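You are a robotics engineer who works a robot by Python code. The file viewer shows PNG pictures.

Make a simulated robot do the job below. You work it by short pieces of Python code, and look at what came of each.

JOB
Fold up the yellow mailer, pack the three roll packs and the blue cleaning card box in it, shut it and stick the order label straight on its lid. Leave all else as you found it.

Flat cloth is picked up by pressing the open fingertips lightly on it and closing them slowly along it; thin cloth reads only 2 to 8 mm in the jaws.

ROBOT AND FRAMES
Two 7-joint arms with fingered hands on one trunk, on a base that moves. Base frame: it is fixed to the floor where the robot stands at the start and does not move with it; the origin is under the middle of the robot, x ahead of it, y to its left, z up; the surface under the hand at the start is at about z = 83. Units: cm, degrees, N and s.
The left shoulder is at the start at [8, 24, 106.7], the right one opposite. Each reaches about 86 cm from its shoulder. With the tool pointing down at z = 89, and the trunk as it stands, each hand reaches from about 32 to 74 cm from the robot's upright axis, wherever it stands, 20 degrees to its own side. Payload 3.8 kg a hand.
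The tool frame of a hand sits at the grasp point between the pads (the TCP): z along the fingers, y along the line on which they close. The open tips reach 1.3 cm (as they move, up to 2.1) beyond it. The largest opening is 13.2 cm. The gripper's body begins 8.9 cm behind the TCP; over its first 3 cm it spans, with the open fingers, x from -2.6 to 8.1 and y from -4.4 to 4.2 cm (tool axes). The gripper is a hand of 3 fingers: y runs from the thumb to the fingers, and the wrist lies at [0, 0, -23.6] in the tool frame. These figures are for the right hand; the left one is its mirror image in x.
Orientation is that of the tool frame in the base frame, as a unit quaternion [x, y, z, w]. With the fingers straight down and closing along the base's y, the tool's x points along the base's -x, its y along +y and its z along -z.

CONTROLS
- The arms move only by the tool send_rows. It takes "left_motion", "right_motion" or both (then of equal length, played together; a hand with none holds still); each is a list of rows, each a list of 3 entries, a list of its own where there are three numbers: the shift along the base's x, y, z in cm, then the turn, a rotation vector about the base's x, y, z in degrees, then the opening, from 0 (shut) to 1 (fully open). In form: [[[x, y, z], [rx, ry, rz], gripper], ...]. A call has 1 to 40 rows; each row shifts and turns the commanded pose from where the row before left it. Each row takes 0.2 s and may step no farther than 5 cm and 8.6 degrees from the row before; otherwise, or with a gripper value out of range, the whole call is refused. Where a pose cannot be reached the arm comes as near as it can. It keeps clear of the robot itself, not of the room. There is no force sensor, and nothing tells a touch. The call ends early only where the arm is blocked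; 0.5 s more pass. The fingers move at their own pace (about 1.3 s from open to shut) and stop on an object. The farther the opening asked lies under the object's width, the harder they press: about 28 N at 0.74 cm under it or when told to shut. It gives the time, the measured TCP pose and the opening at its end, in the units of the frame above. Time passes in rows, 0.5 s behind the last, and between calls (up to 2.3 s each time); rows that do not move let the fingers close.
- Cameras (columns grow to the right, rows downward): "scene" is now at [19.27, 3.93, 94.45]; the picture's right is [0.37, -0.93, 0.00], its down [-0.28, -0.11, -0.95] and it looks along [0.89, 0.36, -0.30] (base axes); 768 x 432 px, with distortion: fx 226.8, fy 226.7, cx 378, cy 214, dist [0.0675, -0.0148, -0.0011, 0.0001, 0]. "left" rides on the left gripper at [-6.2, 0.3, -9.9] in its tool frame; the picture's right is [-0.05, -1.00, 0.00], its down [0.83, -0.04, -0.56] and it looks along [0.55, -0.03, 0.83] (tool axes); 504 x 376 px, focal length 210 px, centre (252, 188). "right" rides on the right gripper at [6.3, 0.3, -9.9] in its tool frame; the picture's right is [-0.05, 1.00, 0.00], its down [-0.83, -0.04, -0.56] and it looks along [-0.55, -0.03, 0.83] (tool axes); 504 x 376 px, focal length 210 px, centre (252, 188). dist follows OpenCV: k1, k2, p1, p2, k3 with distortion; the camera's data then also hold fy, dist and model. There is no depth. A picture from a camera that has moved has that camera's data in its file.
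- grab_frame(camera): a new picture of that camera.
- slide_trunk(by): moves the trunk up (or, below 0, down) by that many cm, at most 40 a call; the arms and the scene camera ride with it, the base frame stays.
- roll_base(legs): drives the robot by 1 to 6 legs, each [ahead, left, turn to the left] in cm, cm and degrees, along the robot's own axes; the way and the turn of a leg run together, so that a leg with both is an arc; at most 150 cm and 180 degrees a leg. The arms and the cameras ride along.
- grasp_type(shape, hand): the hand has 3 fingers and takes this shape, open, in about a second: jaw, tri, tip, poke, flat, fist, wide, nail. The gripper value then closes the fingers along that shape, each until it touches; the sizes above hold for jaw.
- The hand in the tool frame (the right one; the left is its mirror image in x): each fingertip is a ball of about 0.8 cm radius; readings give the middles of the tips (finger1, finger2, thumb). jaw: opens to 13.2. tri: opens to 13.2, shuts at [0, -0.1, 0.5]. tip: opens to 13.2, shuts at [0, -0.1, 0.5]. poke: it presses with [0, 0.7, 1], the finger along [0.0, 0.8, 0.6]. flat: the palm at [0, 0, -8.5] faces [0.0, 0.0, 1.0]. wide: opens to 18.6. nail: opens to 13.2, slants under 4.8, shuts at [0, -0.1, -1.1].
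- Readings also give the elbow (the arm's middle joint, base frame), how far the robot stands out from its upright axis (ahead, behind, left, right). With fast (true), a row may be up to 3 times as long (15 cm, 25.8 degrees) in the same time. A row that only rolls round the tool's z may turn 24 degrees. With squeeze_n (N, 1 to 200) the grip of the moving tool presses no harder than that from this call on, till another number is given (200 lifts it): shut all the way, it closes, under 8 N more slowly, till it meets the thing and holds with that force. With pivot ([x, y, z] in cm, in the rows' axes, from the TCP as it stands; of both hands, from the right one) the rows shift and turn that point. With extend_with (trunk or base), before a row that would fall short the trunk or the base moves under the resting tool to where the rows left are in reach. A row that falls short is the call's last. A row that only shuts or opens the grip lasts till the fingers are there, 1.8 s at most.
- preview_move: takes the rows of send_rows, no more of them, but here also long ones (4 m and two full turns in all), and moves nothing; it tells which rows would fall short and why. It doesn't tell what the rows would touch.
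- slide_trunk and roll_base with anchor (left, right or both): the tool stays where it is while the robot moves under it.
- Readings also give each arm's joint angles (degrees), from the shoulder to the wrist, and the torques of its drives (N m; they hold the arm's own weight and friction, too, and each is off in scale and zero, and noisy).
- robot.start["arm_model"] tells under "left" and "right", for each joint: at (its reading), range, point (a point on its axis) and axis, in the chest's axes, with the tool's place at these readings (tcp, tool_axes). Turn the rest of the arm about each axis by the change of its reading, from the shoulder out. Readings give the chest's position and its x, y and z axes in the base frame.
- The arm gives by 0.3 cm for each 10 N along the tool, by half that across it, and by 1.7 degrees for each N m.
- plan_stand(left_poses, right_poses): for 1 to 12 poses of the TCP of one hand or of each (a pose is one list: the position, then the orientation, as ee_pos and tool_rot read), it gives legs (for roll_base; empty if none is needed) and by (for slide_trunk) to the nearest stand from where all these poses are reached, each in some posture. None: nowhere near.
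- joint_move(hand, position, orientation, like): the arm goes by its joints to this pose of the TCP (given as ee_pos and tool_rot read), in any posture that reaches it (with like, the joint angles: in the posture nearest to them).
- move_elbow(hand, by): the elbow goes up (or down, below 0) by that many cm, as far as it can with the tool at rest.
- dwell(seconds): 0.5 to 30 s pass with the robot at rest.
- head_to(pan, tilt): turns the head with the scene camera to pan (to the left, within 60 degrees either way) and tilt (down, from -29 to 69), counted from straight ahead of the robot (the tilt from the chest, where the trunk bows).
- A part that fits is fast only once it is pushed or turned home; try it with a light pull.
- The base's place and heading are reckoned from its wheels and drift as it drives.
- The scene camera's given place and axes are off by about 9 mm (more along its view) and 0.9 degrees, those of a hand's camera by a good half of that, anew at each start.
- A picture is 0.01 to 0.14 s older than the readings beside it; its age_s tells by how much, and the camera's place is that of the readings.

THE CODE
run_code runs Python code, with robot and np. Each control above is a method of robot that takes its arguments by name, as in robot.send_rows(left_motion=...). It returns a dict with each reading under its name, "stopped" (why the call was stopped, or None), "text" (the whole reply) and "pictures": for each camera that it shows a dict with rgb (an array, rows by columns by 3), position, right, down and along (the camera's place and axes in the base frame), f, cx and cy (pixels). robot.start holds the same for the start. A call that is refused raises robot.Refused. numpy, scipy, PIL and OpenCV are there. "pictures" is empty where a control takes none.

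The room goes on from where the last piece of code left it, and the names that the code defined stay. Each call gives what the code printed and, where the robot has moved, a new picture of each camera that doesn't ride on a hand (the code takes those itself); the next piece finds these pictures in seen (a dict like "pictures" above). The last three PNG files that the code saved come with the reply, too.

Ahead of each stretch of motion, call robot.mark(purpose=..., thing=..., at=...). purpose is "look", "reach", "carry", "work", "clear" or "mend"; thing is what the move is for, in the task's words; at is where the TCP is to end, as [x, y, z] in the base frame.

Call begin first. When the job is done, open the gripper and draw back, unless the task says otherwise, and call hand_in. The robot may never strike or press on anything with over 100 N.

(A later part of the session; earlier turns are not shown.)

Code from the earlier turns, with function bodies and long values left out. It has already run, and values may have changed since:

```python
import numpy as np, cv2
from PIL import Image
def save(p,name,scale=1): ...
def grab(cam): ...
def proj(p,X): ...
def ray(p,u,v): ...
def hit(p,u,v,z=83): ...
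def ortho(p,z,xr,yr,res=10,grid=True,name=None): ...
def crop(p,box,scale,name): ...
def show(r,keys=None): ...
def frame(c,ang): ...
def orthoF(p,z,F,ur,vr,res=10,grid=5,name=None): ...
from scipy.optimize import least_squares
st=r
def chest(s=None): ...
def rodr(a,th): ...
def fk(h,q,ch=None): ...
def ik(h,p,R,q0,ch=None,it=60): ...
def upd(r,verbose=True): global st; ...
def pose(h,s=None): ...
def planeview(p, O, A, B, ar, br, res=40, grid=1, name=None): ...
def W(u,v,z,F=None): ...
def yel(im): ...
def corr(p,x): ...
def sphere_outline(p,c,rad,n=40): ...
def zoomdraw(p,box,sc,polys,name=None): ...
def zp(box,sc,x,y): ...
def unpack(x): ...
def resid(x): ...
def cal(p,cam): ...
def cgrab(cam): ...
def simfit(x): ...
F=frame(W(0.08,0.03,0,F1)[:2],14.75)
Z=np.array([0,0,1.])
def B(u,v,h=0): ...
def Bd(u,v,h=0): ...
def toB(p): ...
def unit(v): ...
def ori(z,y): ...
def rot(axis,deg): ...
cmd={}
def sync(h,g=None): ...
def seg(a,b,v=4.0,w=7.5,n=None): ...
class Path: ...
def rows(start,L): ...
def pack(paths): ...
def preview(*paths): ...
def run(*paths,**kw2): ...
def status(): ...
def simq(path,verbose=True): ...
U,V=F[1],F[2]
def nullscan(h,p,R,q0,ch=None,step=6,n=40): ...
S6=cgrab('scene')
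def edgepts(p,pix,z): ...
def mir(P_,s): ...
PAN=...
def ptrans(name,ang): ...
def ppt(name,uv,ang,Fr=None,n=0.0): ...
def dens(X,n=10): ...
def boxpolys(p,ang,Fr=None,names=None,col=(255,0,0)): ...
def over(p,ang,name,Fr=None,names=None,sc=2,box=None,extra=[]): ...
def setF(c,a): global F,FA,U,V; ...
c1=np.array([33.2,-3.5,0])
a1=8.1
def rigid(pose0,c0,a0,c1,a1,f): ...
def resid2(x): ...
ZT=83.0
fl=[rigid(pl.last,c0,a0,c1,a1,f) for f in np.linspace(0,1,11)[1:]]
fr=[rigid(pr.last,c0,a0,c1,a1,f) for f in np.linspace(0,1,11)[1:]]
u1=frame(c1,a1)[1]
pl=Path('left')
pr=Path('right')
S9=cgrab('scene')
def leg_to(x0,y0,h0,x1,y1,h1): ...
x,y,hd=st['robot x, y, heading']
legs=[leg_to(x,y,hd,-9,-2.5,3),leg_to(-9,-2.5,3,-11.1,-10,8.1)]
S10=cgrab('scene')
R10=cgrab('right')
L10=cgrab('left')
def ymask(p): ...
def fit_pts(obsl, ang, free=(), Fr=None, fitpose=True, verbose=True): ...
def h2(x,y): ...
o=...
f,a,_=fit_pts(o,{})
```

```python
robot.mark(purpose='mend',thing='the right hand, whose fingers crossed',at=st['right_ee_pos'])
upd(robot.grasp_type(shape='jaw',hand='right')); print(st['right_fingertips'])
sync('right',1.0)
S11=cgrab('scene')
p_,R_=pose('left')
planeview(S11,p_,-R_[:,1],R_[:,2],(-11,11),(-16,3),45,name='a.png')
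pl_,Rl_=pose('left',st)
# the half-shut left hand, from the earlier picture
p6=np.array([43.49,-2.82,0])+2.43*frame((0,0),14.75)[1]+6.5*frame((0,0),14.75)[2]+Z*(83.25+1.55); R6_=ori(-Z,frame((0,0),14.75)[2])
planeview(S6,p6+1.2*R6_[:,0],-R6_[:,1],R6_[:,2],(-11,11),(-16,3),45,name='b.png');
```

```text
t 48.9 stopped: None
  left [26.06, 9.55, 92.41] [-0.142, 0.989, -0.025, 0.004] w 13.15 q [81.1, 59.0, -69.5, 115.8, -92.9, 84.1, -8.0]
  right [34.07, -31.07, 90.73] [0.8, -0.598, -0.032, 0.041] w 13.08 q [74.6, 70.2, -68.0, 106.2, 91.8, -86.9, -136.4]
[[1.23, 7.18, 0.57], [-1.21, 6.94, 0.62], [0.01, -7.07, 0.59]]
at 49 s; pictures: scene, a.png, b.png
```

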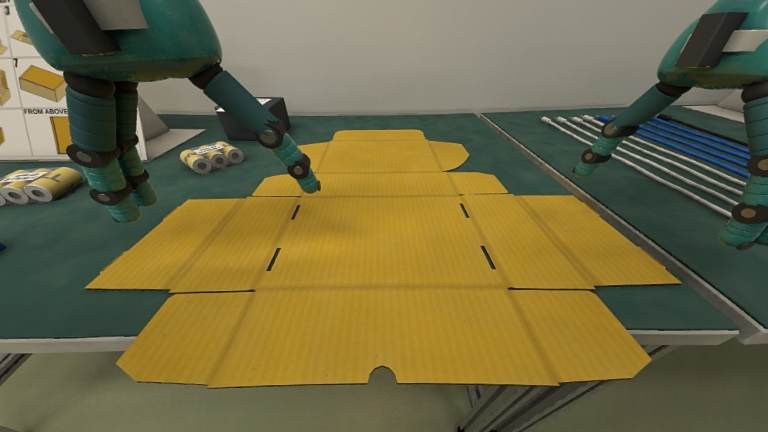

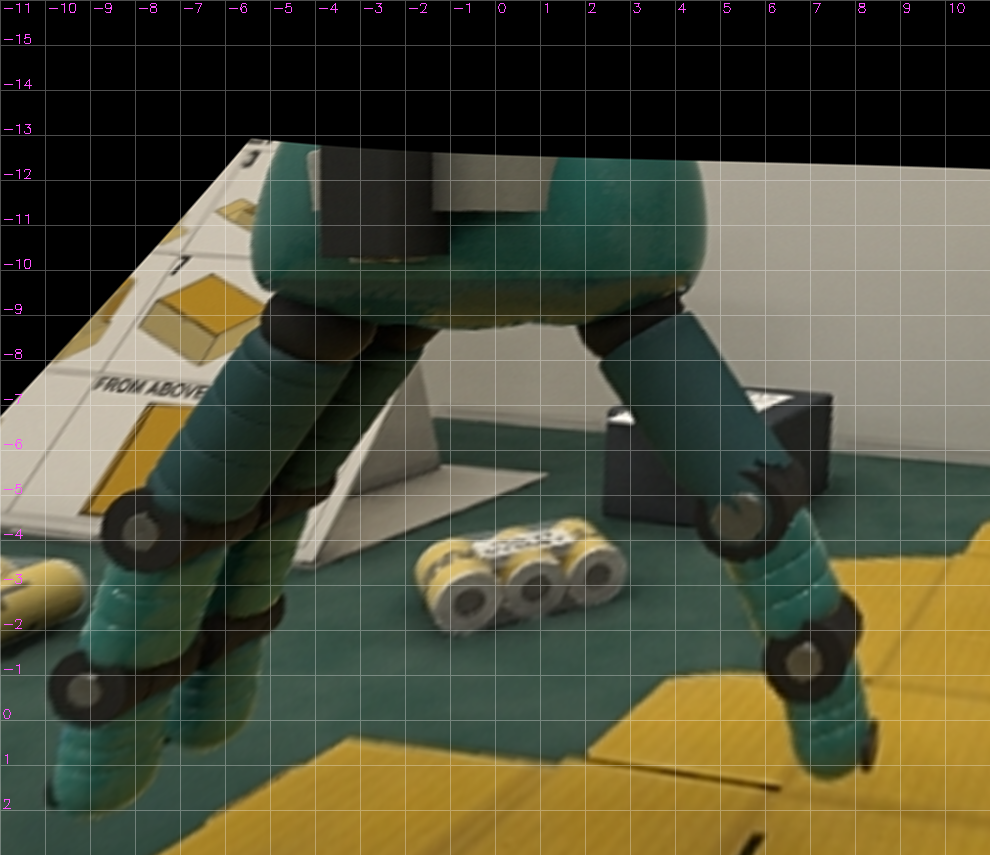

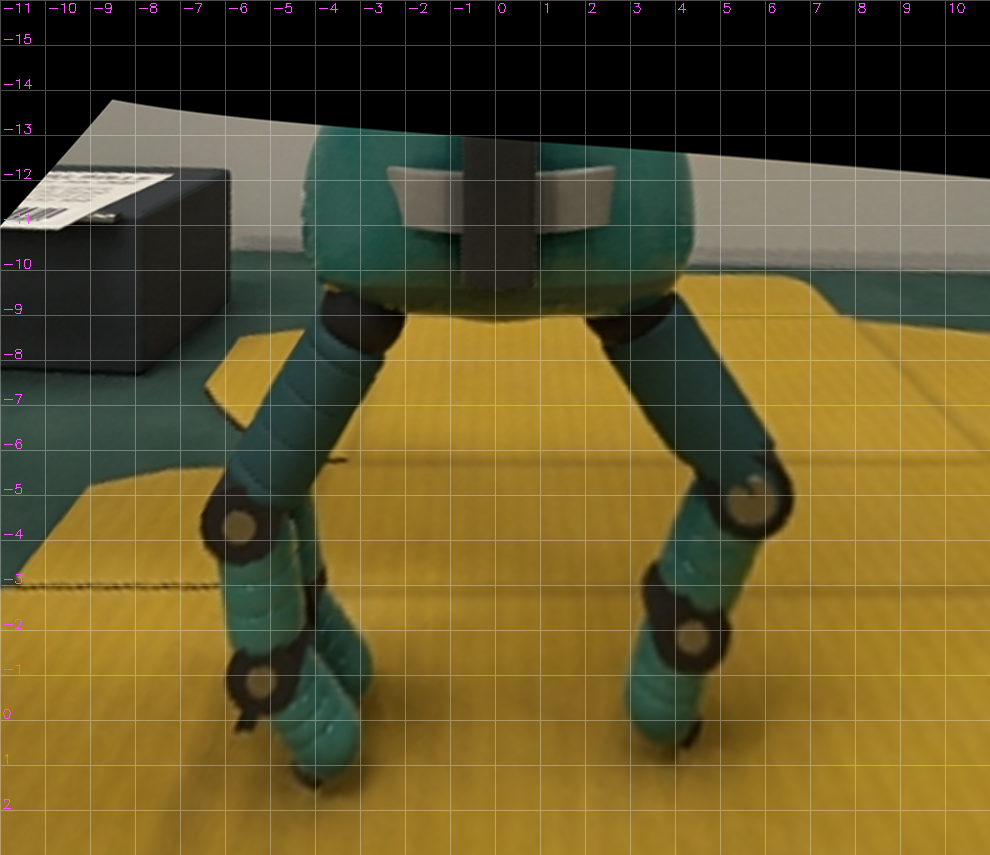

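```python
def two_link(a,b,l1,l2,sgn):
    d=b-a; L=min(np.linalg.norm(d),l1+l2-1e-3); e=d/np.linalg.norm(d)
    x=(l1*l1-l2*l2+L*L)/(2*L); hgt=np.sqrt(max(l1*l1-x*x,0)); n=np.array([e[1],-e[0]])*sgn
    return a+x*e+hgt*n
SL={'f':([0,0.45,1],[33,33,-12]),'t':([0,0.45,1],[20,7,-12])}
def hand_spheres(h,g,shape='jaw'):
    S=[]; mx=1 if h=='right' else -1
    for nm,x,sy in (('f1',1.2,1),('f2',-1.2,1),('th',0,-1)):
        ty=0.85+6.6*g
        if shape=='jaw': tz=0.5; sl=np.radians(np.interp(g,*SL['f' if sy>0 else 't']))
        else: tz=-1.15; sl=np.radians(70)
        tip=np.array([ty,tz]); dip=tip+2.25*np.array([np.sin(sl),-np.cos(sl)]); mcp=np.array([2.9,-9.3]); pip=two_link(mcp,dip,5.4,3.4,1)
        for a,b,r0,r1,n,tag in ((tip,dip,0.8,0.95,4,'d'),(dip,pip,0.95,1.05,5,'m'),(pip,mcp,1.1,1.1,6,'p')):
            for f in np.linspace(0,1,n): q=a+(b-a)*f; S.append((x*mx,sy*q[0],q[1],r0+(r1-r0)*f,nm+tag))
    for z,r_,ys in ((-11.6,2.8,(-1.7,0,1.7)),(-14,3.3,(-1.0,1.0)),(-17,3.8,(0,)),(-20,4.2,(0,)),(-23.6,5.0,(0,))):
        for y in ys: S.append((0,y,z,r_,'body' if z>-19 else 'wrist'))
    for z in (-10.7,-12.5): S.append((-3.6*mx,0,z,1.2,'block'))
    S+=[(6.3*mx,0.3,-10.9,2.2,'cam'),(4.2*mx,0.3,-12.8,2.0,'cam')]
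    return np.array([s[:3] for s in S]),np.array([s[3] for s in S]),[s[4] for s in S]
def arm_spheres(h,pose_,q=None,shape='jaw'):
    c,r_,tag=hand_spheres(h,pose_[2],shape); X=pose_[0]+c@pose_[1].T
    if q is not None:
        pts=fk(h,q)[2]; e=pts[3]; w=pts[5]; s=pts[1]
        A=np.vstack([np.linspace(w,e,8)[1:],np.linspace(e,s,6)[1:]])
        X=np.vstack([X,A]); r_=np.r_[r_,np.full(7,4.8),np.full(5,5.5)]; tag=tag+['fore']*7+['upper']*5
    return X,r_,tag
def poly_dist(X,name,ang,Fr=None):
    poly=np.array(PAN[name][2],float); O=ppt(name,[[0,0],[1,0],[0,1]],ang,Fr,n=-0.11); e1=O[1]-O[0]; e2=O[2]-O[0]; n=np.cross(e1,e2)
    D=X-O[0]; a=D@e1; b=D@e2; c=D@n; Pn=np.c_[a,b]; dmin=np.full(len(X),1e9); inside=np.zeros(len(X),bool)
    for i in range(len(poly)):
        p0=poly[i]; p1=poly[(i+1)%len(poly)]; d=p1-p0; t=np.clip((Pn-p0)@d/(d@d),0,1); dmin=np.minimum(dmin,np.linalg.norm(Pn-p0-t[:,None]*d,axis=1))
        if p0[1]!=p1[1]: inside^=((p0[1]>b)!=(p1[1]>b))&(a<(p1[0]-p0[0])*(b-p0[1])/(p1[1]-p0[1])+p0[0])
    return np.sqrt(np.where(inside,0,dmin)**2+c**2)-0.11
TE=(B(-12.45,0),frame((0,0),8.1)[1])
OBS={'packA':(np.array([49.0,31.2,84.6]),np.array([5.2,5.2,1.7])),'packB':(np.array([35,50.5,84.6]),np.array([4.5,5.2,1.7])),'blue':(np.array([20.8,44,84]),np.array([4,5,1.2])),'printer':(np.array([66,32,86]),np.array([6.5,6.5,3.2])),'card':(np.array([54,64,94]),np.array([10,20,12])),'cables':(np.array([55,-62,83.5]),np.array([35,13,0.8]))}
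def clear(h,pose_,ang,q=None,shape='jaw',Fr=None,other=None,skip=()):
    X,r_,tag=arm_spheres(h,pose_,q,shape); out={}
    def put(k,d): i=int(np.argmin(d)); out[k]=(round(float(d[i]),2),tag[i])
    for nme in PAN:
        if nme not in skip: put(nme,poly_dist(X,nme,ang,Fr)-r_)
    du=np.maximum(-((X-TE[0])@TE[1]),0); dz=np.maximum(X[:,2]-ZT,0); put('table',np.hypot(du,dz)-r_)
    for k,(c,hs) in OBS.items(): put(k,np.linalg.norm(np.maximum(np.abs(X-c)-hs,0),axis=1)-r_)
    if other is not None:
        Y,ro,_=other; put('other',(np.linalg.norm(X[:,None]-Y[None],axis=2)-ro[None]).min(1)-r_)
    return out
def report(h,poses,angs,shape='jaw',other=None,lim=1.5,q0=None,every=1,Fr=None,skip=()):
    q=np.array(q0 if q0 is not None else st[h+'_joint angles'])
    for i,ps in enumerate(poses):
        q,e=ik(h,ps[0],ps[1],q)
        if i%every and i!=len(poses)-1: continue
        an=angs[i] if isinstance(angs,list) else angs
        ot=other[i] if isinstance(other,list) else other
        c=clear(h,ps,an,q,shape,Fr,ot,skip)
        print(i,toB(ps[0]).round(1),'q',q.round(0).astype(int).tolist(),'' if e<0.1 else 'IKERR %.1f'%e,{k:v for k,v in c.items() if v[0]<lim})
    return q
def armS(h,pose_=None,shape='jaw',q0=None):
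    pose_=pose_ or cmd[h]; q,e=ik(h,pose_[0],pose_[1],q0 if q0 is not None else st[h+'_joint angles']); return arm_spheres(h,pose_,q,shape)
def draw(ang,arms,name,Fr=None,res=9):
    ims=[]
    for (ia,sa,ra),(ib,rb) in (((0,1,(-50,45)),(2,(-6,54))),((1,-1,(-48,48)),(2,(-6,54))),((1,-1,(-48,48)),(0,(-45,45)))):
        im=np.full((int((rb[1]-rb[0])*res*0.75),int((ra[1]-ra[0])*res*0.75),3),255,np.uint8); k=res*0.75
        def px(X):
            Xb=np.array([toB(x) for x in np.atleast_2d(X)]); return np.c_[(sa*Xb[:,ia]-ra[0])*k,(rb[1]-Xb[:,ib])*k]
        for nme in PAN: cv2.polylines(im,[px(ppt(nme,PAN[nme][2],ang,Fr)).astype(np.int32)],True,(220,150,0),1)
        for (X,r_,tag),col in zip(arms,((200,0,0),(0,0,200),(0,150,0),(150,0,150))):
            for c,rr in zip(px(X),r_): cv2.circle(im,(int(c[0]),int(c[1])),int(rr*k),col,1)
        ims.append(im)
    w=max(i.shape[1] for i in ims); ims=[np.pad(i,((0,4),(0,w-i.shape[1]),(0,0))) for i in ims]
    a=np.vstack(ims[:2]); b=ims[2]; H=max(a.shape[0],b.shape[0])
    Image.fromarray(np.hstack([np.pad(a,((0,H-a.shape[0]),(0,4),(0,0))),np.pad(b,((0,H-b.shape[0]),(0,0),(0,0)))])).save(name)
def FT(g,x=0): return np.array([x,0.85+6.6*g,0.5])
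def TH(g): return np.array([0,-0.85-6.6*g,0.45])
g=0.45
Rhook=rot(U,20)@rot(V,-35)@ori(-Z,-U)
print('wrist dir',toB(B(0,0)-Rhook[:,2]).round(2))
ph=Path('right').curve([B(-14,-24,9),B(-23,-10,9)-Rhook@FT(g),B(-19,-8,-2.8)-Rhook@FT(g),B(-14.6,-8,-2.5)-Rhook@FT(g)],R=Rhook,g=g,r1=0.6,v=3)
Rl=rot(U,-25)@ori(-Z,V)
pl=Path('left').curve([B(6,12,9),B(12,8,6),B(12,7,1.6)],R=Rl,g=0.0)
preview(pl,ph)
report('right',ph.L,{},every=1); report('left',pl.L,{},every=5)
draw({'pitch':55,'back':55},[armS('left',pl.last),armS('right',ph.last)],'a.png')
```

```text
wrist dir [-0.57 -0.28  0.77]
11 rows: right hand would fall short: row 4, 5, 6, 7 (row 4: joint 4 at its end (1 is at the shoulder); short by 0.8 cm and 2.0 degrees; another posture of the arm reaches the last pose; with extend_with the robot looks for a place from which the rows are in reach)
left fingertips at the last pose, as now bent (base frame): [[43.5, 11.3, 81.1], [41.1, 11.0, 81.1], [44.2, -2.2, 87.4]]
right fingertips at the last pose, as now bent (base frame): [[16.3, -14.8, 78.1], [16.2, -12.5, 79.1], [28.1, -14.7, 86.3]]
0 [ -4.8 -26.1   8. ] q [71, 77, -66, 118, 89, -80, -129]  {}
1 [ -7.3 -24.9   8.3] q [68, 82, -65, 129, 83, -73, -120]  {}
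2 [ -9.6 -23.3   8.6] q [65, 86, -64, 139, 75, -67, -110]  {}
3 [-11.7 -21.4   8.6] q [23, 43, -6, 141, 58, -112, -126] IKERR 1.7 {}
4 [-13.5 -19.2   8.5] q [21, 36, -4, 141, 55, -112, -129] IKERR 4.5 {}
5 [-15.  -16.9   7.9] q [16, 25, -2, 141, 47, -112, -138] IKERR 6.9 {}
6 [-16.  -14.5   6.9] q [10, 9, -2, 141, 31, -112, -151] IKERR 8.1 {}
7 [-16.3 -12.2   5.3] q [2, -16, -15, 141, -9, -109, -169] IKERR 7.2 {}
8 [-15.7 -10.4   3.2] q [-12, -16, -23, 141, -13, -92, -169] IKERR 5.1 {'front': (1.17, 'f1d')}
9 [-14.2  -9.3   1.1] q [-15, -13, -22, 141, -7, -86, -169] IKERR 2.5 {'front': (0.32, 'f2d')}
10 [-11.8  -8.9  -0.1] q [-12, -12, -20, 141, -4, -87, -169]  {'base': (0.6, 'thd'), 'front': (0.12, 'f2m'), 'table': (0.82, 'thd')}
0 [-0.8 13.4  9.2] q [80, 57, -69, 109, -92, 81, -15]  {}
5 [12.   7.   1.6] q [74, 38, -64, 66, -85, 68, -53]  {'back': (-0.23, 'f1d'), 'table': (-0.01, 'f1d')}
10 [12.   7.   1.6] q [74, 38, -64, 66, -85, 68, -53]  {'back': (-0.23, 'f1d'), 'table': (-0.01, 'f1d')}
at 49 s; pictures: scene, a.png
```

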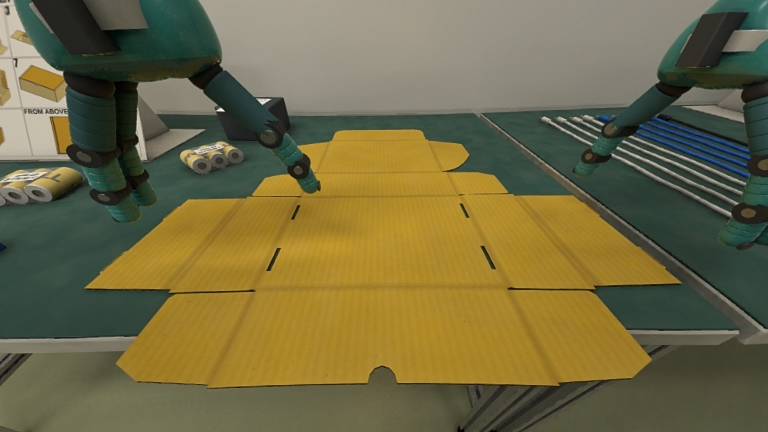

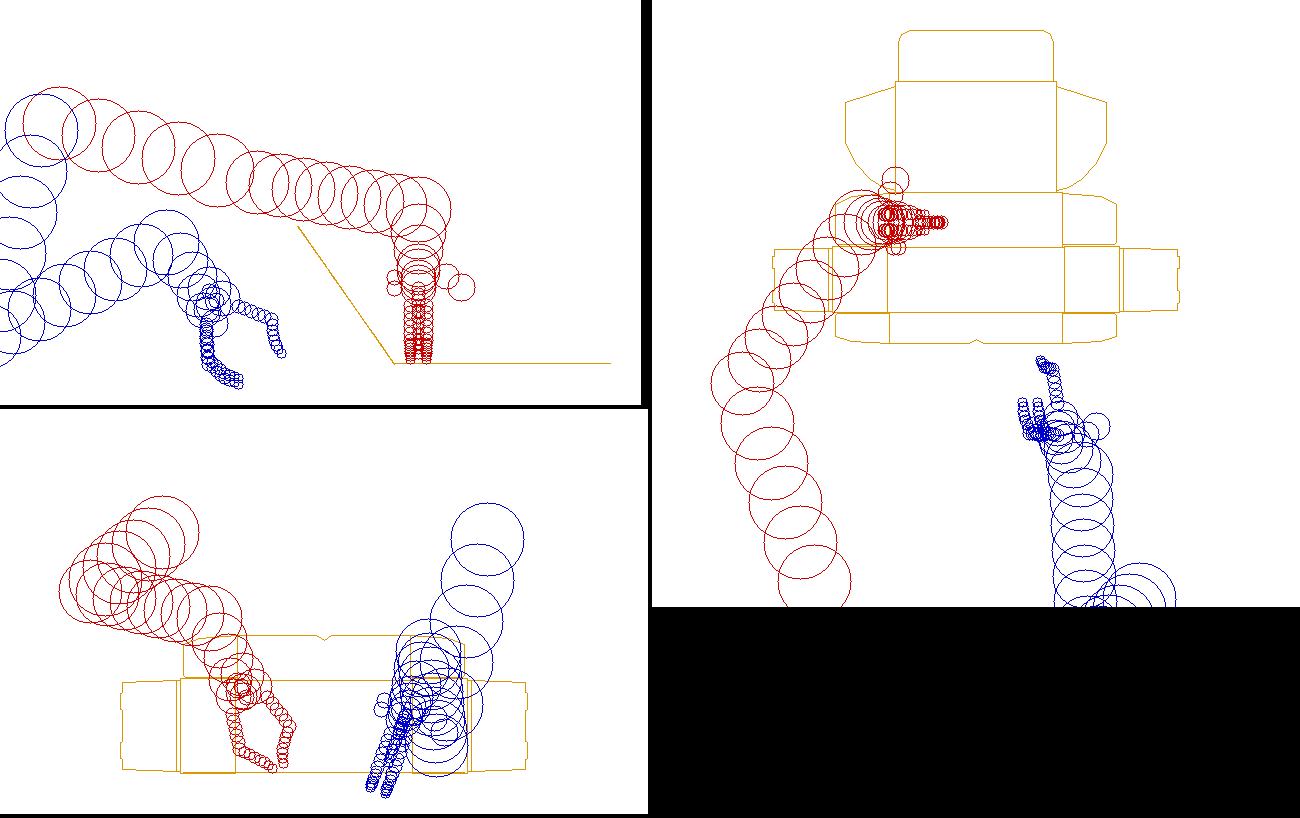

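```python
def hookR(psi,tilt):
    d=np.cos(np.radians(psi))*U+np.sin(np.radians(psi))*V
    return ori(-Z*np.cos(np.radians(tilt))+d*np.sin(np.radians(tilt)),-d)
g=0.4
Rhook=hookR(30,28)
print('tips',[toB(B(0,0)+Rhook@(t-FT(g))).round(1) for t in (FT(g,1.2),FT(g,-1.2),TH(g))])
ph=Path('right').curve([B(-10,-20,8),B(-18.6,-8.6,7)-Rhook@FT(g),B(-18.6,-8.6,-1.0)-Rhook@FT(g)],R=Rhook,g=g,r0=0.0,r1=1.0,v=3).curve([B(-18.2,-8.4,-3.0)-Rhook@FT(g),B(-14.6,-6.5,-2.7)-Rhook@FT(g)],v=1.5)
nh=len(ph.L)
def under(th,r,v,off=0.95):   # ball centre under the tilted blank, r from the back crease
    t=np.radians(th); return B(8.33-r*np.cos(t)-off*np.sin(t),v,0.1+r*np.sin(t)-off*np.cos(t))
ths=np.linspace(0,55,12)
for th in ths[1:]:
    Rr=hookR(30*max(0,1-th/45),28*max(0,1-th/45)); ph.to(under(th,22.6,-6.5-1.5*th/55,off=0.95+0.9*max(0,1-th/25)),R=Rr,tip=FT(g),n=1)
Rl=rot(U,-30)@ori(-Z,V)
pl=Path('left').curve([B(6,14,9),B(12,10,6),B(12,9,1.6)],R=Rl,g=0.0)
preview(ph)
angs=[{}]*nh+[{'pitch':t,'back':t} for t in ths[1:]]
report('right',ph.L,angs,every=1,other=armS('left',pl.last))
report('left',[pl.last],angs[-1],lim=4)
```

```text
tips [array([ 0.6, -1. ,  0. ]), array([-0.6,  1. ,  0. ]), array([5.3, 3.1, 3.3])]
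25 rows: right hand would fall short: row 7, 8, 9, 10 (row 7: joint 4, 6 at its end (1 is at the shoulder); short by 1.0 cm and 1.0 degrees; another posture of the arm reaches the last pose; with extend_with the robot looks for a place from which the rows are in reach)
right fingertips at the last pose, as now bent (base frame): [[24.5, -14.3, 100.9], [24.5, -11.9, 100.9], [38.5, -11.1, 100.9]]
0 [ -4.1 -25.1   7.8] q [74, 72, -68, 115, 89, -84, -132]  {}
1 [ -6.  -23.1   7.9] q [73, 73, -67, 122, 86, -82, -127]  {}
2 [ -7.7 -20.9   7.9] q [73, 72, -67, 128, 82, -80, -122]  {}
3 [ -9.3 -18.7   7.9] q [73, 71, -68, 134, 77, -79, -117]  {}
4 [-10.9 -16.4   7.8] q [72, 68, -68, 139, 71, -80, -111]  {}
5 [-12.4 -14.    7.4] q [42, 44, -34, 141, 57, -112, -123] IKERR 0.3 {}
6 [-13.7 -11.7   6.8] q [43, 40, -39, 141, 53, -112, -123] IKERR 1.5 {}
7 [-14.9  -9.5   5.7] q [42, 35, -44, 141, 45, -112, -124] IKERR 2.2 {}
8 [-15.8  -7.8   3.7] q [35, 30, -46, 141, 32, -112, -132] IKERR 2.4 {'front': (1.43, 'f1d')}
9 [-16.1  -7.2   1.1] q [9, 9, -35, 141, 3, -111, -169] IKERR 1.7 {'front': (0.98, 'f1d')}
10 [-15.5  -6.9   0. ] q [7, 10, -35, 141, 3, -107, -169] IKERR 0.7 {'front': (0.18, 'thd'), 'table': (0.41, 'thd')}
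11 [-14.4  -6.3  -0.5] q [8, 10, -35, 140, 3, -105, -169]  {'front': (-0.33, 'thd'), 'table': (-0.11, 'thd')}
12 [-13.3  -5.7  -0.7] q [9, 10, -34, 138, 4, -105, -169]  {'base': (1.22, 'thd'), 'front': (-0.48, 'thd'), 'table': (-0.26, 'thd')}
13 [-12.1  -5.1  -0.6] q [11, 9, -34, 136, 4, -105, -169]  {'base': (0.13, 'thd'), 'front': (-0.55, 'f1m'), 'table': (-0.22, 'thd')}
14 [-11.7  -5.3   2.3] q [28, 20, -41, 137, 18, -112, -145]  {'base': (0.92, 'thd'), 'front': (-1.08, 'f1m'), 'table': (0.57, 'f1d')}
15 [-11.4  -5.6   4.3] q [43, 29, -48, 137, 34, -112, -124]  {'base': (1.24, 'thd'), 'front': (-0.93, 'f1m')}
16 [-10.9  -5.8   6.3] q [52, 33, -50, 135, 45, -112, -113]  {'front': (-0.81, 'f1m')}
17 [-10.2  -6.1   8.2] q [58, 34, -50, 133, 54, -112, -107]  {'front': (-0.9, 'f1d')}
18 [-9.3 -6.4 10. ] q [63, 35, -49, 130, 62, -112, -103]  {'front': (-1.01, 'f1d')}
19 [-8.4 -6.7 11.6] q [67, 36, -48, 126, 68, -112, -100]  {'front': (-0.93, 'f1d')}
20 [-7.3 -7.1 13.2] q [70, 37, -47, 121, 74, -112, -99]  {'front': (-0.84, 'f1d')}
21 [-6.1 -7.4 14.6] q [73, 38, -47, 117, 79, -112, -98]  {'front': (-0.73, 'f1d')}
22 [-4.8 -7.7 15.9] q [76, 39, -47, 111, 83, -112, -98]  {'front': (-0.62, 'f2d')}
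23 [-3.4 -7.9 17.3] q [78, 39, -47, 108, 84, -112, -100]  {'front': (-0.44, 'f1d')}
24 [-1.9 -8.  18.6] q [81, 39, -47, 104, 85, -112, -103]  {'front': (-0.25, 'f2d')}
0 [12.   9.   1.6] q [71, 41, -62, 67, -80, 66, -59]  {'base': (1.73, 'f2d'), 'back': (-0.25, 'f1d'), 'lid': (2.46, 'f1d'), 'beL': (0.98, 'f1m'), 'wL': (2.95, 'f1d'), 'oL': (2.24, 'f2m'), 'table': (-0.06, 'f1d')}
at 49 s; pictures: scene
```

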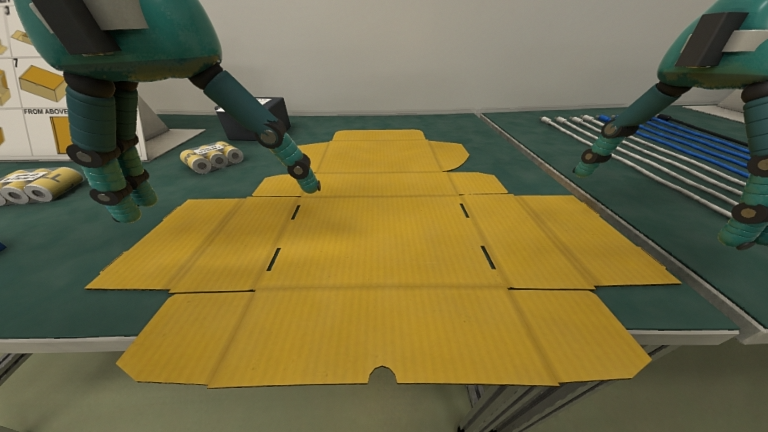

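```python
robot.mark(purpose='reach',thing='the front wall of the yellow mailer',at=B(-14.5,8,-2).round(1).tolist())
upd(robot.grasp_type(shape='poke',hand='left')); print(st['left_fingertips'])
S11=cgrab('scene'); L11=cgrab('left')
p_,R_=pose('left')
planeview(S11,p_,-R_[:,1],R_[:,2],(-11,11),(-14,4),50,name='a.png'); save(L11,'b.png',2)
```

```text
t 50.5 stopped: None
  left [26.06, 9.55, 92.41] [-0.142, 0.989, -0.025, 0.004] w 0.0 q [81.1, 59.0, -69.5, 115.8, -92.8, 84.1, -8.0]
  right [34.08, -31.07, 90.73] [0.8, -0.598, -0.032, 0.041] w 13.13 q [74.6, 70.2, -68.0, 106.2, 91.8, -86.9, -136.4]
[[-1.24, 1.5, -1.8], [1.13, 1.49, -1.85], [-0.01, 2.6, -1.4]]
at 51 s; pictures: scene, a.png, b.png
```

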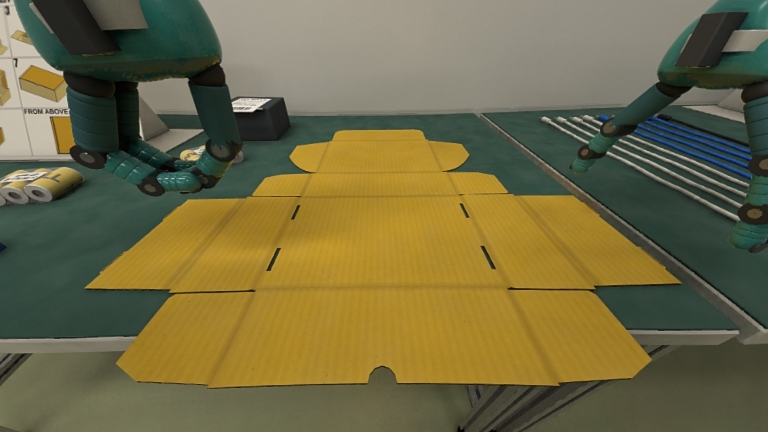

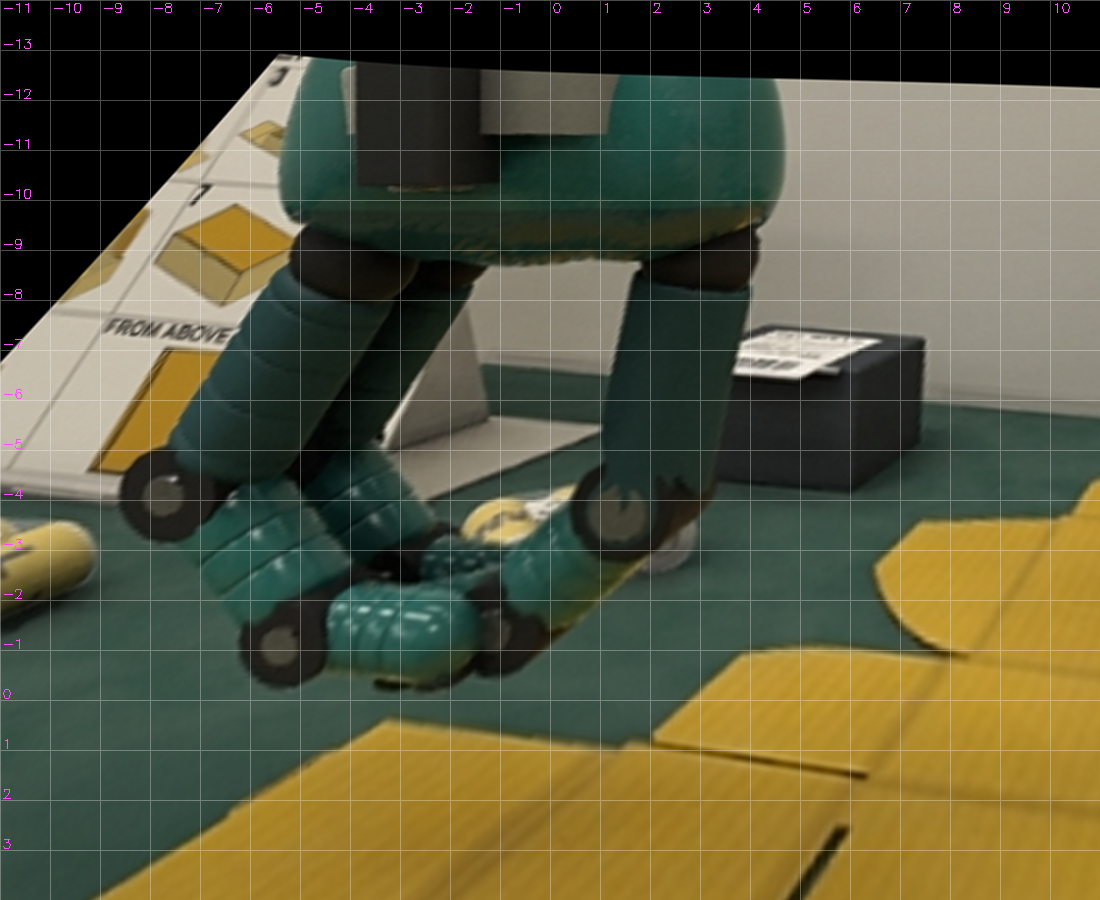

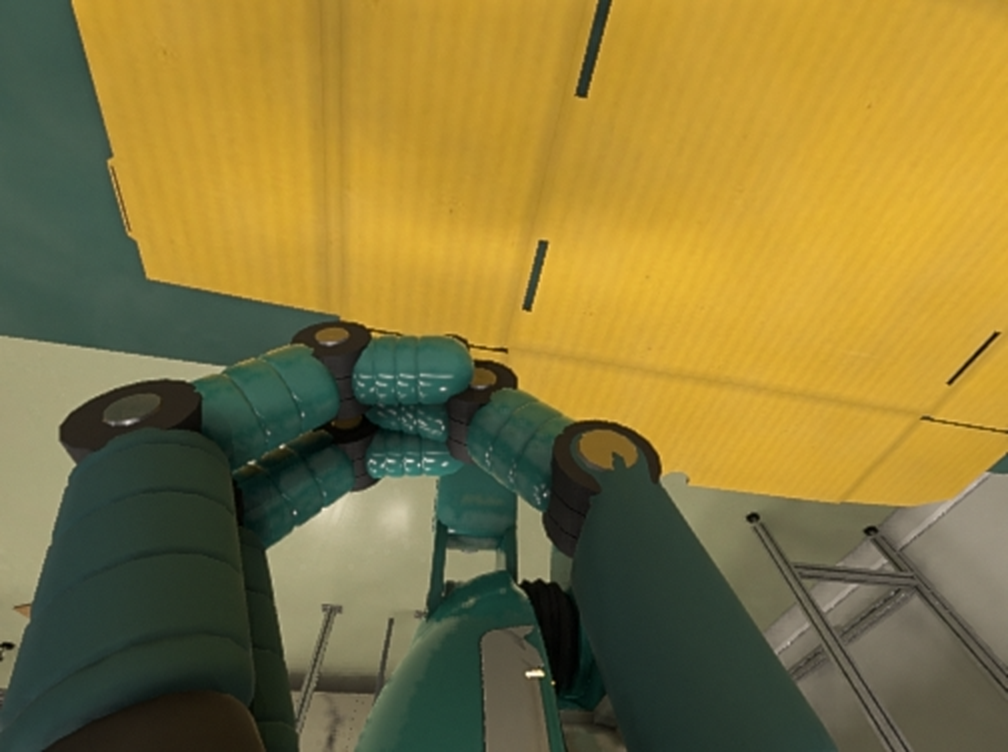

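```python
robot.mark(purpose='mend',thing='the left hand, whose fingers crossed',at=st['left_ee_pos'])
upd(robot.grasp_type(shape='jaw',hand='left'),False); print(st['left_fingertips'])
sync('left',1.0)
g=0.52
Rhook=hookR(25,29)
pend=B(-14.9,-7.0,-2.75)-Rhook@FT(g); print('tcp',toB(pend).round(1),'thumb',toB(pend+Rhook@TH(g)).round(1))
p0=pend+Bd(-0.9,-0.4,0.1)
ph=Path('right').curve([B(-8,-18,9),p0+[0,0,10],p0+[0,0,3.5]],R=Rhook,g=1.0,v=3).to(p0,n=2).to(pend,g=g,n=3).wait(2)
nh=len(ph.L)
ths=np.linspace(0,55,12)
for th in ths[1:]:
    ph.to(under(th,23.1-0.7*th/55,-7-1*th/55,off=1.0+1.3*max(0,1-th/35)),R=hookR(25*max(0,1-th/50),29-20*min(1,th/50)),tip=FT(g),n=1)
Rl=ori(-Z,V)
pl=Path('left').curve([B(4,12,9),B(11.6,7,6),B(11.6,7,1.25)],R=Rl,g=1.0,v=3)
preview(Path('left').curve([B(4,12,9),B(11.6,7,6),B(11.6,7,1.25)],R=Rl,g=1.0,v=3),ph)
angs=[{}]*nh+[{'pitch':t,'back':t} for t in ths[1:]]
report('right',ph.L,angs,every=1,other=armS('left',pl.last))
report('left',[pl.last],angs[-1],lim=5)
```

```text
[[-1.12, 6.99, 0.62], [1.21, 7.19, 0.6], [-0.06, -7.04, 0.65]]
tcp [-11.7  -5.5  -0.2] thumb [-8.1 -3.8  1.4]
27 rows: every row is in reach
left fingertips at the last pose, as now bent (base frame): [[43.0, 11.8, 83.7], [40.6, 11.6, 83.7], [43.9, -2.2, 83.7]]
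right fingertips at the last pose, as now bent (base frame): [[25.2, -14.2, 100.3], [25.0, -11.8, 100.3], [39.6, -10.9, 102.7]]
0 [ -3.7 -24.6   8.1] q [74, 71, -67, 114, 89, -84, -131]  {}
1 [ -5.1 -22.1   8.3] q [74, 71, -67, 121, 85, -82, -126]  {}
2 [ -6.5 -19.5   8.5] q [74, 70, -67, 127, 81, -81, -120]  {}
3 [ -7.8 -16.9   8.6] q [75, 68, -68, 132, 76, -81, -114]  {}
4 [ -9.  -14.3   8.6] q [75, 64, -69, 137, 70, -81, -108]  {}
5 [-10.2 -11.7   8.3] q [75, 60, -70, 140, 63, -83, -102]  {}
6 [-11.3  -9.1   7.6] q [46, 37, -43, 141, 46, -112, -119] IKERR 0.3 {}
7 [-12.3  -6.8   6. ] q [43, 32, -47, 141, 35, -112, -122] IKERR 0.6 {}
8 [-12.6  -5.9   3.4] q [23, 18, -40, 141, 11, -112, -149] IKERR 0.3 {'front': (0.58, 'f1d')}
9 [-12.6  -5.9   1.6] q [20, 19, -41, 140, 10, -108, -149]  {'front': (0.91, 'f1d')}
10 [-12.6  -5.9  -0.1] q [18, 20, -42, 138, 8, -104, -149]  {'front': (1.28, 'f1m')}
11 [-12.3  -5.8  -0.2] q [19, 20, -42, 138, 9, -104, -149]  {'base': (1.47, 'thd'), 'front': (0.85, 'f1m')}
12 [-12.   -5.7  -0.2] q [19, 20, -42, 137, 9, -104, -149]  {'base': (0.93, 'thd'), 'front': (0.26, 'f1m'), 'table': (1.15, 'thd')}
13 [-11.7  -5.5  -0.2] q [20, 20, -42, 136, 9, -104, -149]  {'base': (0.38, 'thd'), 'front': (-0.43, 'f1m'), 'table': (0.6, 'thd')}
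14 [-11.7  -5.5  -0.2] q [20, 20, -42, 136, 9, -104, -149]  {'base': (0.38, 'thd'), 'front': (-0.43, 'f1m'), 'table': (0.6, 'thd')}
15 [-11.7  -5.5  -0.2] q [20, 20, -42, 136, 9, -104, -149]  {'base': (0.38, 'thd'), 'front': (-0.43, 'f1m'), 'table': (0.6, 'thd')}
16 [-11.5  -5.7   2.4] q [25, 18, -40, 138, 12, -112, -145]  {'base': (1.46, 'thd'), 'front': (-0.77, 'f1m'), 'table': (1.06, 'f1d')}
17 [-11.2  -5.9   4.5] q [41, 29, -49, 139, 29, -112, -122]  {'front': (-0.79, 'f1m')}
18 [-10.7  -6.1   6.5] q [50, 33, -51, 138, 39, -112, -111]  {'front': (-0.74, 'f1m')}
19 [-10.   -6.4   8.5] q [57, 35, -51, 137, 48, -112, -105]  {'front': (-0.67, 'f1m')}
20 [-9.1 -6.6 10.4] q [62, 36, -50, 135, 55, -112, -101]  {'front': (-0.6, 'f1m')}
21 [-8.  -6.9 12.2] q [66, 37, -49, 132, 61, -112, -99]  {'front': (-0.62, 'f1d')}
22 [-6.8 -7.1 13.9] q [70, 38, -47, 128, 66, -112, -98]  {'front': (-0.68, 'f1d')}
23 [-5.6 -7.4 15.3] q [72, 39, -47, 124, 70, -112, -97]  {'front': (-0.55, 'f1d')}
24 [-4.2 -7.6 16.6] q [75, 39, -46, 119, 74, -112, -98]  {'front': (-0.41, 'f1d')}
25 [-2.7 -7.9 17.8] q [77, 40, -46, 114, 76, -112, -98]  {'front': (-0.28, 'f1m')}
26 [-1.2 -8.  19. ] q [79, 40, -45, 111, 77, -112, -101]  {'front': (-0.12, 'f1m')}
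0 [11.6  7.   1.2] q [85, 28, -75, 61, -97, 81, -40]  {'base': (1.72, 'f2d'), 'back': (-0.24, 'thd'), 'lid': (3.58, 'f1d'), 'feL': (4.49, 'fore'), 'beL': (-0.24, 'f1d'), 'wL': (3.55, 'f1d'), 'oL': (1.29, 'f2d'), 'table': (-0.05, 'f1d')}
at 51 s; pictures: scene
```

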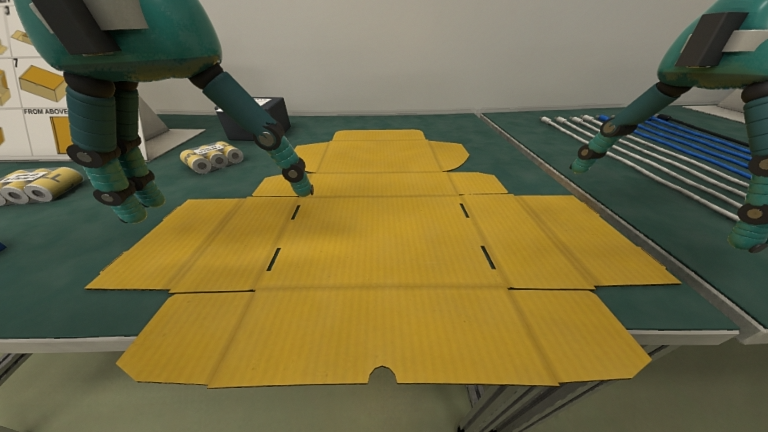

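```python
pl=Path('left').curve([B(4,11,9),B(11.4,4.8,6),B(11.4,4.8,1.15)],R=Rl,g=1.0,n=10)
pa=Path('right'); pa.L=ph.L[:nh]; lift=ph.L[nh:]
robot.mark(purpose='reach',thing='the front wall of the yellow mailer',at=pend.round(1).tolist())
run(pl,pa)
S12=cgrab('scene'); R12=cgrab('right'); L12=cgrab('left')
over(R12,{},'a.png'); over(L12,{},'b.png')
tqR0=np.array(st['right_joint torques']); print(tqR0,st['left_joint torques'],st['right_elbow'],st['left_elbow'])
```

```text
t 55.3 rows 16 stopped: None
  left box [11.5   4.82  1.44] meas-cmd [0.1  0.02 0.29] drot [0.1 0.1 0.2] w 13.2 tips [[-1.22, 7.44, 0.52], [1.21, 7.4, 0.56], [0.04, -7.54, 0.38]] q [85.9, 24.7, -75.3, 57.8, -96.6, 81.2, -39.6]
  right box [-12.03  -5.38  -0.34] meas-cmd [-0.31  0.14 -0.1 ] drot [-0.   0.1  0.1] w 6.37 tips [[1.15, 3.85, 0.52], [-1.21, 3.69, 0.53], [0.01, -4.23, 0.45]] q [65.3, 44.9, -84.9, 137.5, 28.0, -83.9, -95.8]
[11.33  4.1   5.53  4.26 -1.21 -0.1   0.09] [14.47, 3.96, 4.63, -0.43, -0.3, -0.9, 0.2] [22.31, -45.31, 105.92] [19.51, 19.94, 112.98]
at 56 s; pictures: scene, a.png, b.png
```

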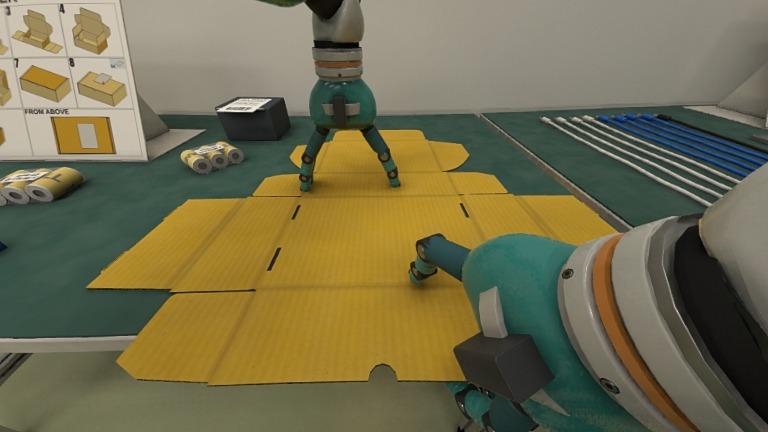

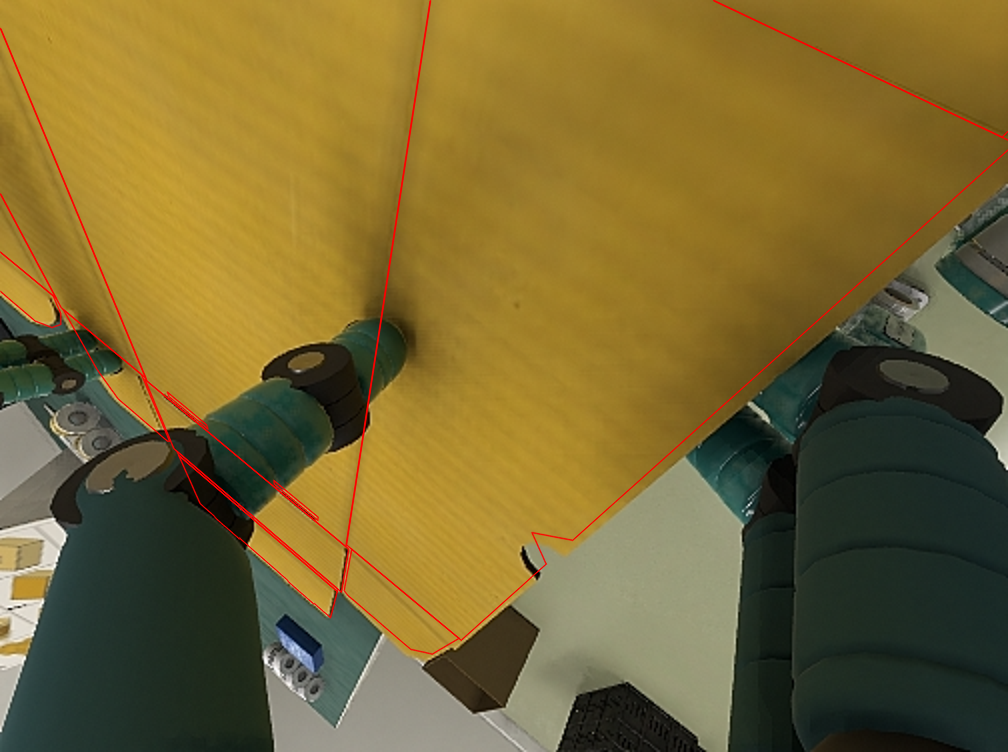

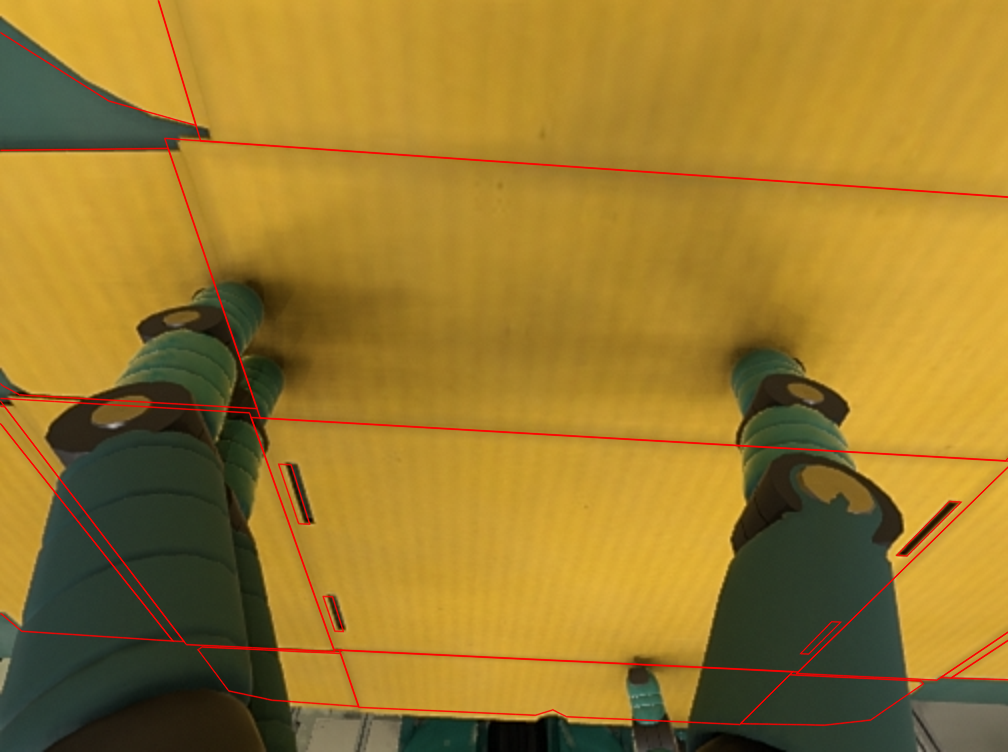

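```python
TIP=np.array([0,3.85,0.5])
print(toB(pose('right')[0]+pose('right')[1]@TIP))
ph=Path('right'); ths=np.linspace(0,55,12)
for th in ths[1:]:
    ph.to(under(th,23.3-0.7*th/55,-7-1*th/55,off=1.0+1.3*max(0,1-th/35)),R=hookR(25*max(0,1-th/50),29-20*min(1,th/50)),tip=TIP,n=1)
full=list(ph.L); ph.L=full[:5]
robot.mark(purpose='work',thing='the back crease of the yellow mailer',at=full[-1][0].round(1).tolist())
run(ph)
S13=cgrab('scene'); R13=cgrab('right')
an={'pitch':25,'back':25}
over(R13,an,'a.png'); over(S13,an,'b.png'); print(st['right_joint torques'])
```

```text
[-14.86674467  -6.70435968  -2.63860106]
t 57.3 rows 5 stopped: None
  left box [11.58  4.8   1.46] meas-cmd [ 0.18 -0.    0.31] drot [-0.  -0.   0.3] w 13.1 tips [[-1.22, 7.44, 0.52], [1.21, 7.4, 0.56], [0.04, -7.54, 0.38]] q [85.9, 24.7, -75.3, 57.7, -96.6, 81.1, -39.5]
  right box [-9.87 -6.58 10.2 ] meas-cmd [-0.19  0.12 -0.1 ] drot [ 0.2  0.1 -0.1] w 6.85 tips [[1.21, 4.37, 0.49], [-1.17, 4.17, 0.56], [0.07, -4.33, 0.31]] q [78.1, 46.1, -67.4, 136.2, 62.5, -94.9, -89.5]
[13.36, 3.87, 5.65, 1.54, -0.79, -0.17, 0.07]
at 57 s; pictures: scene, a.png, b.png
```

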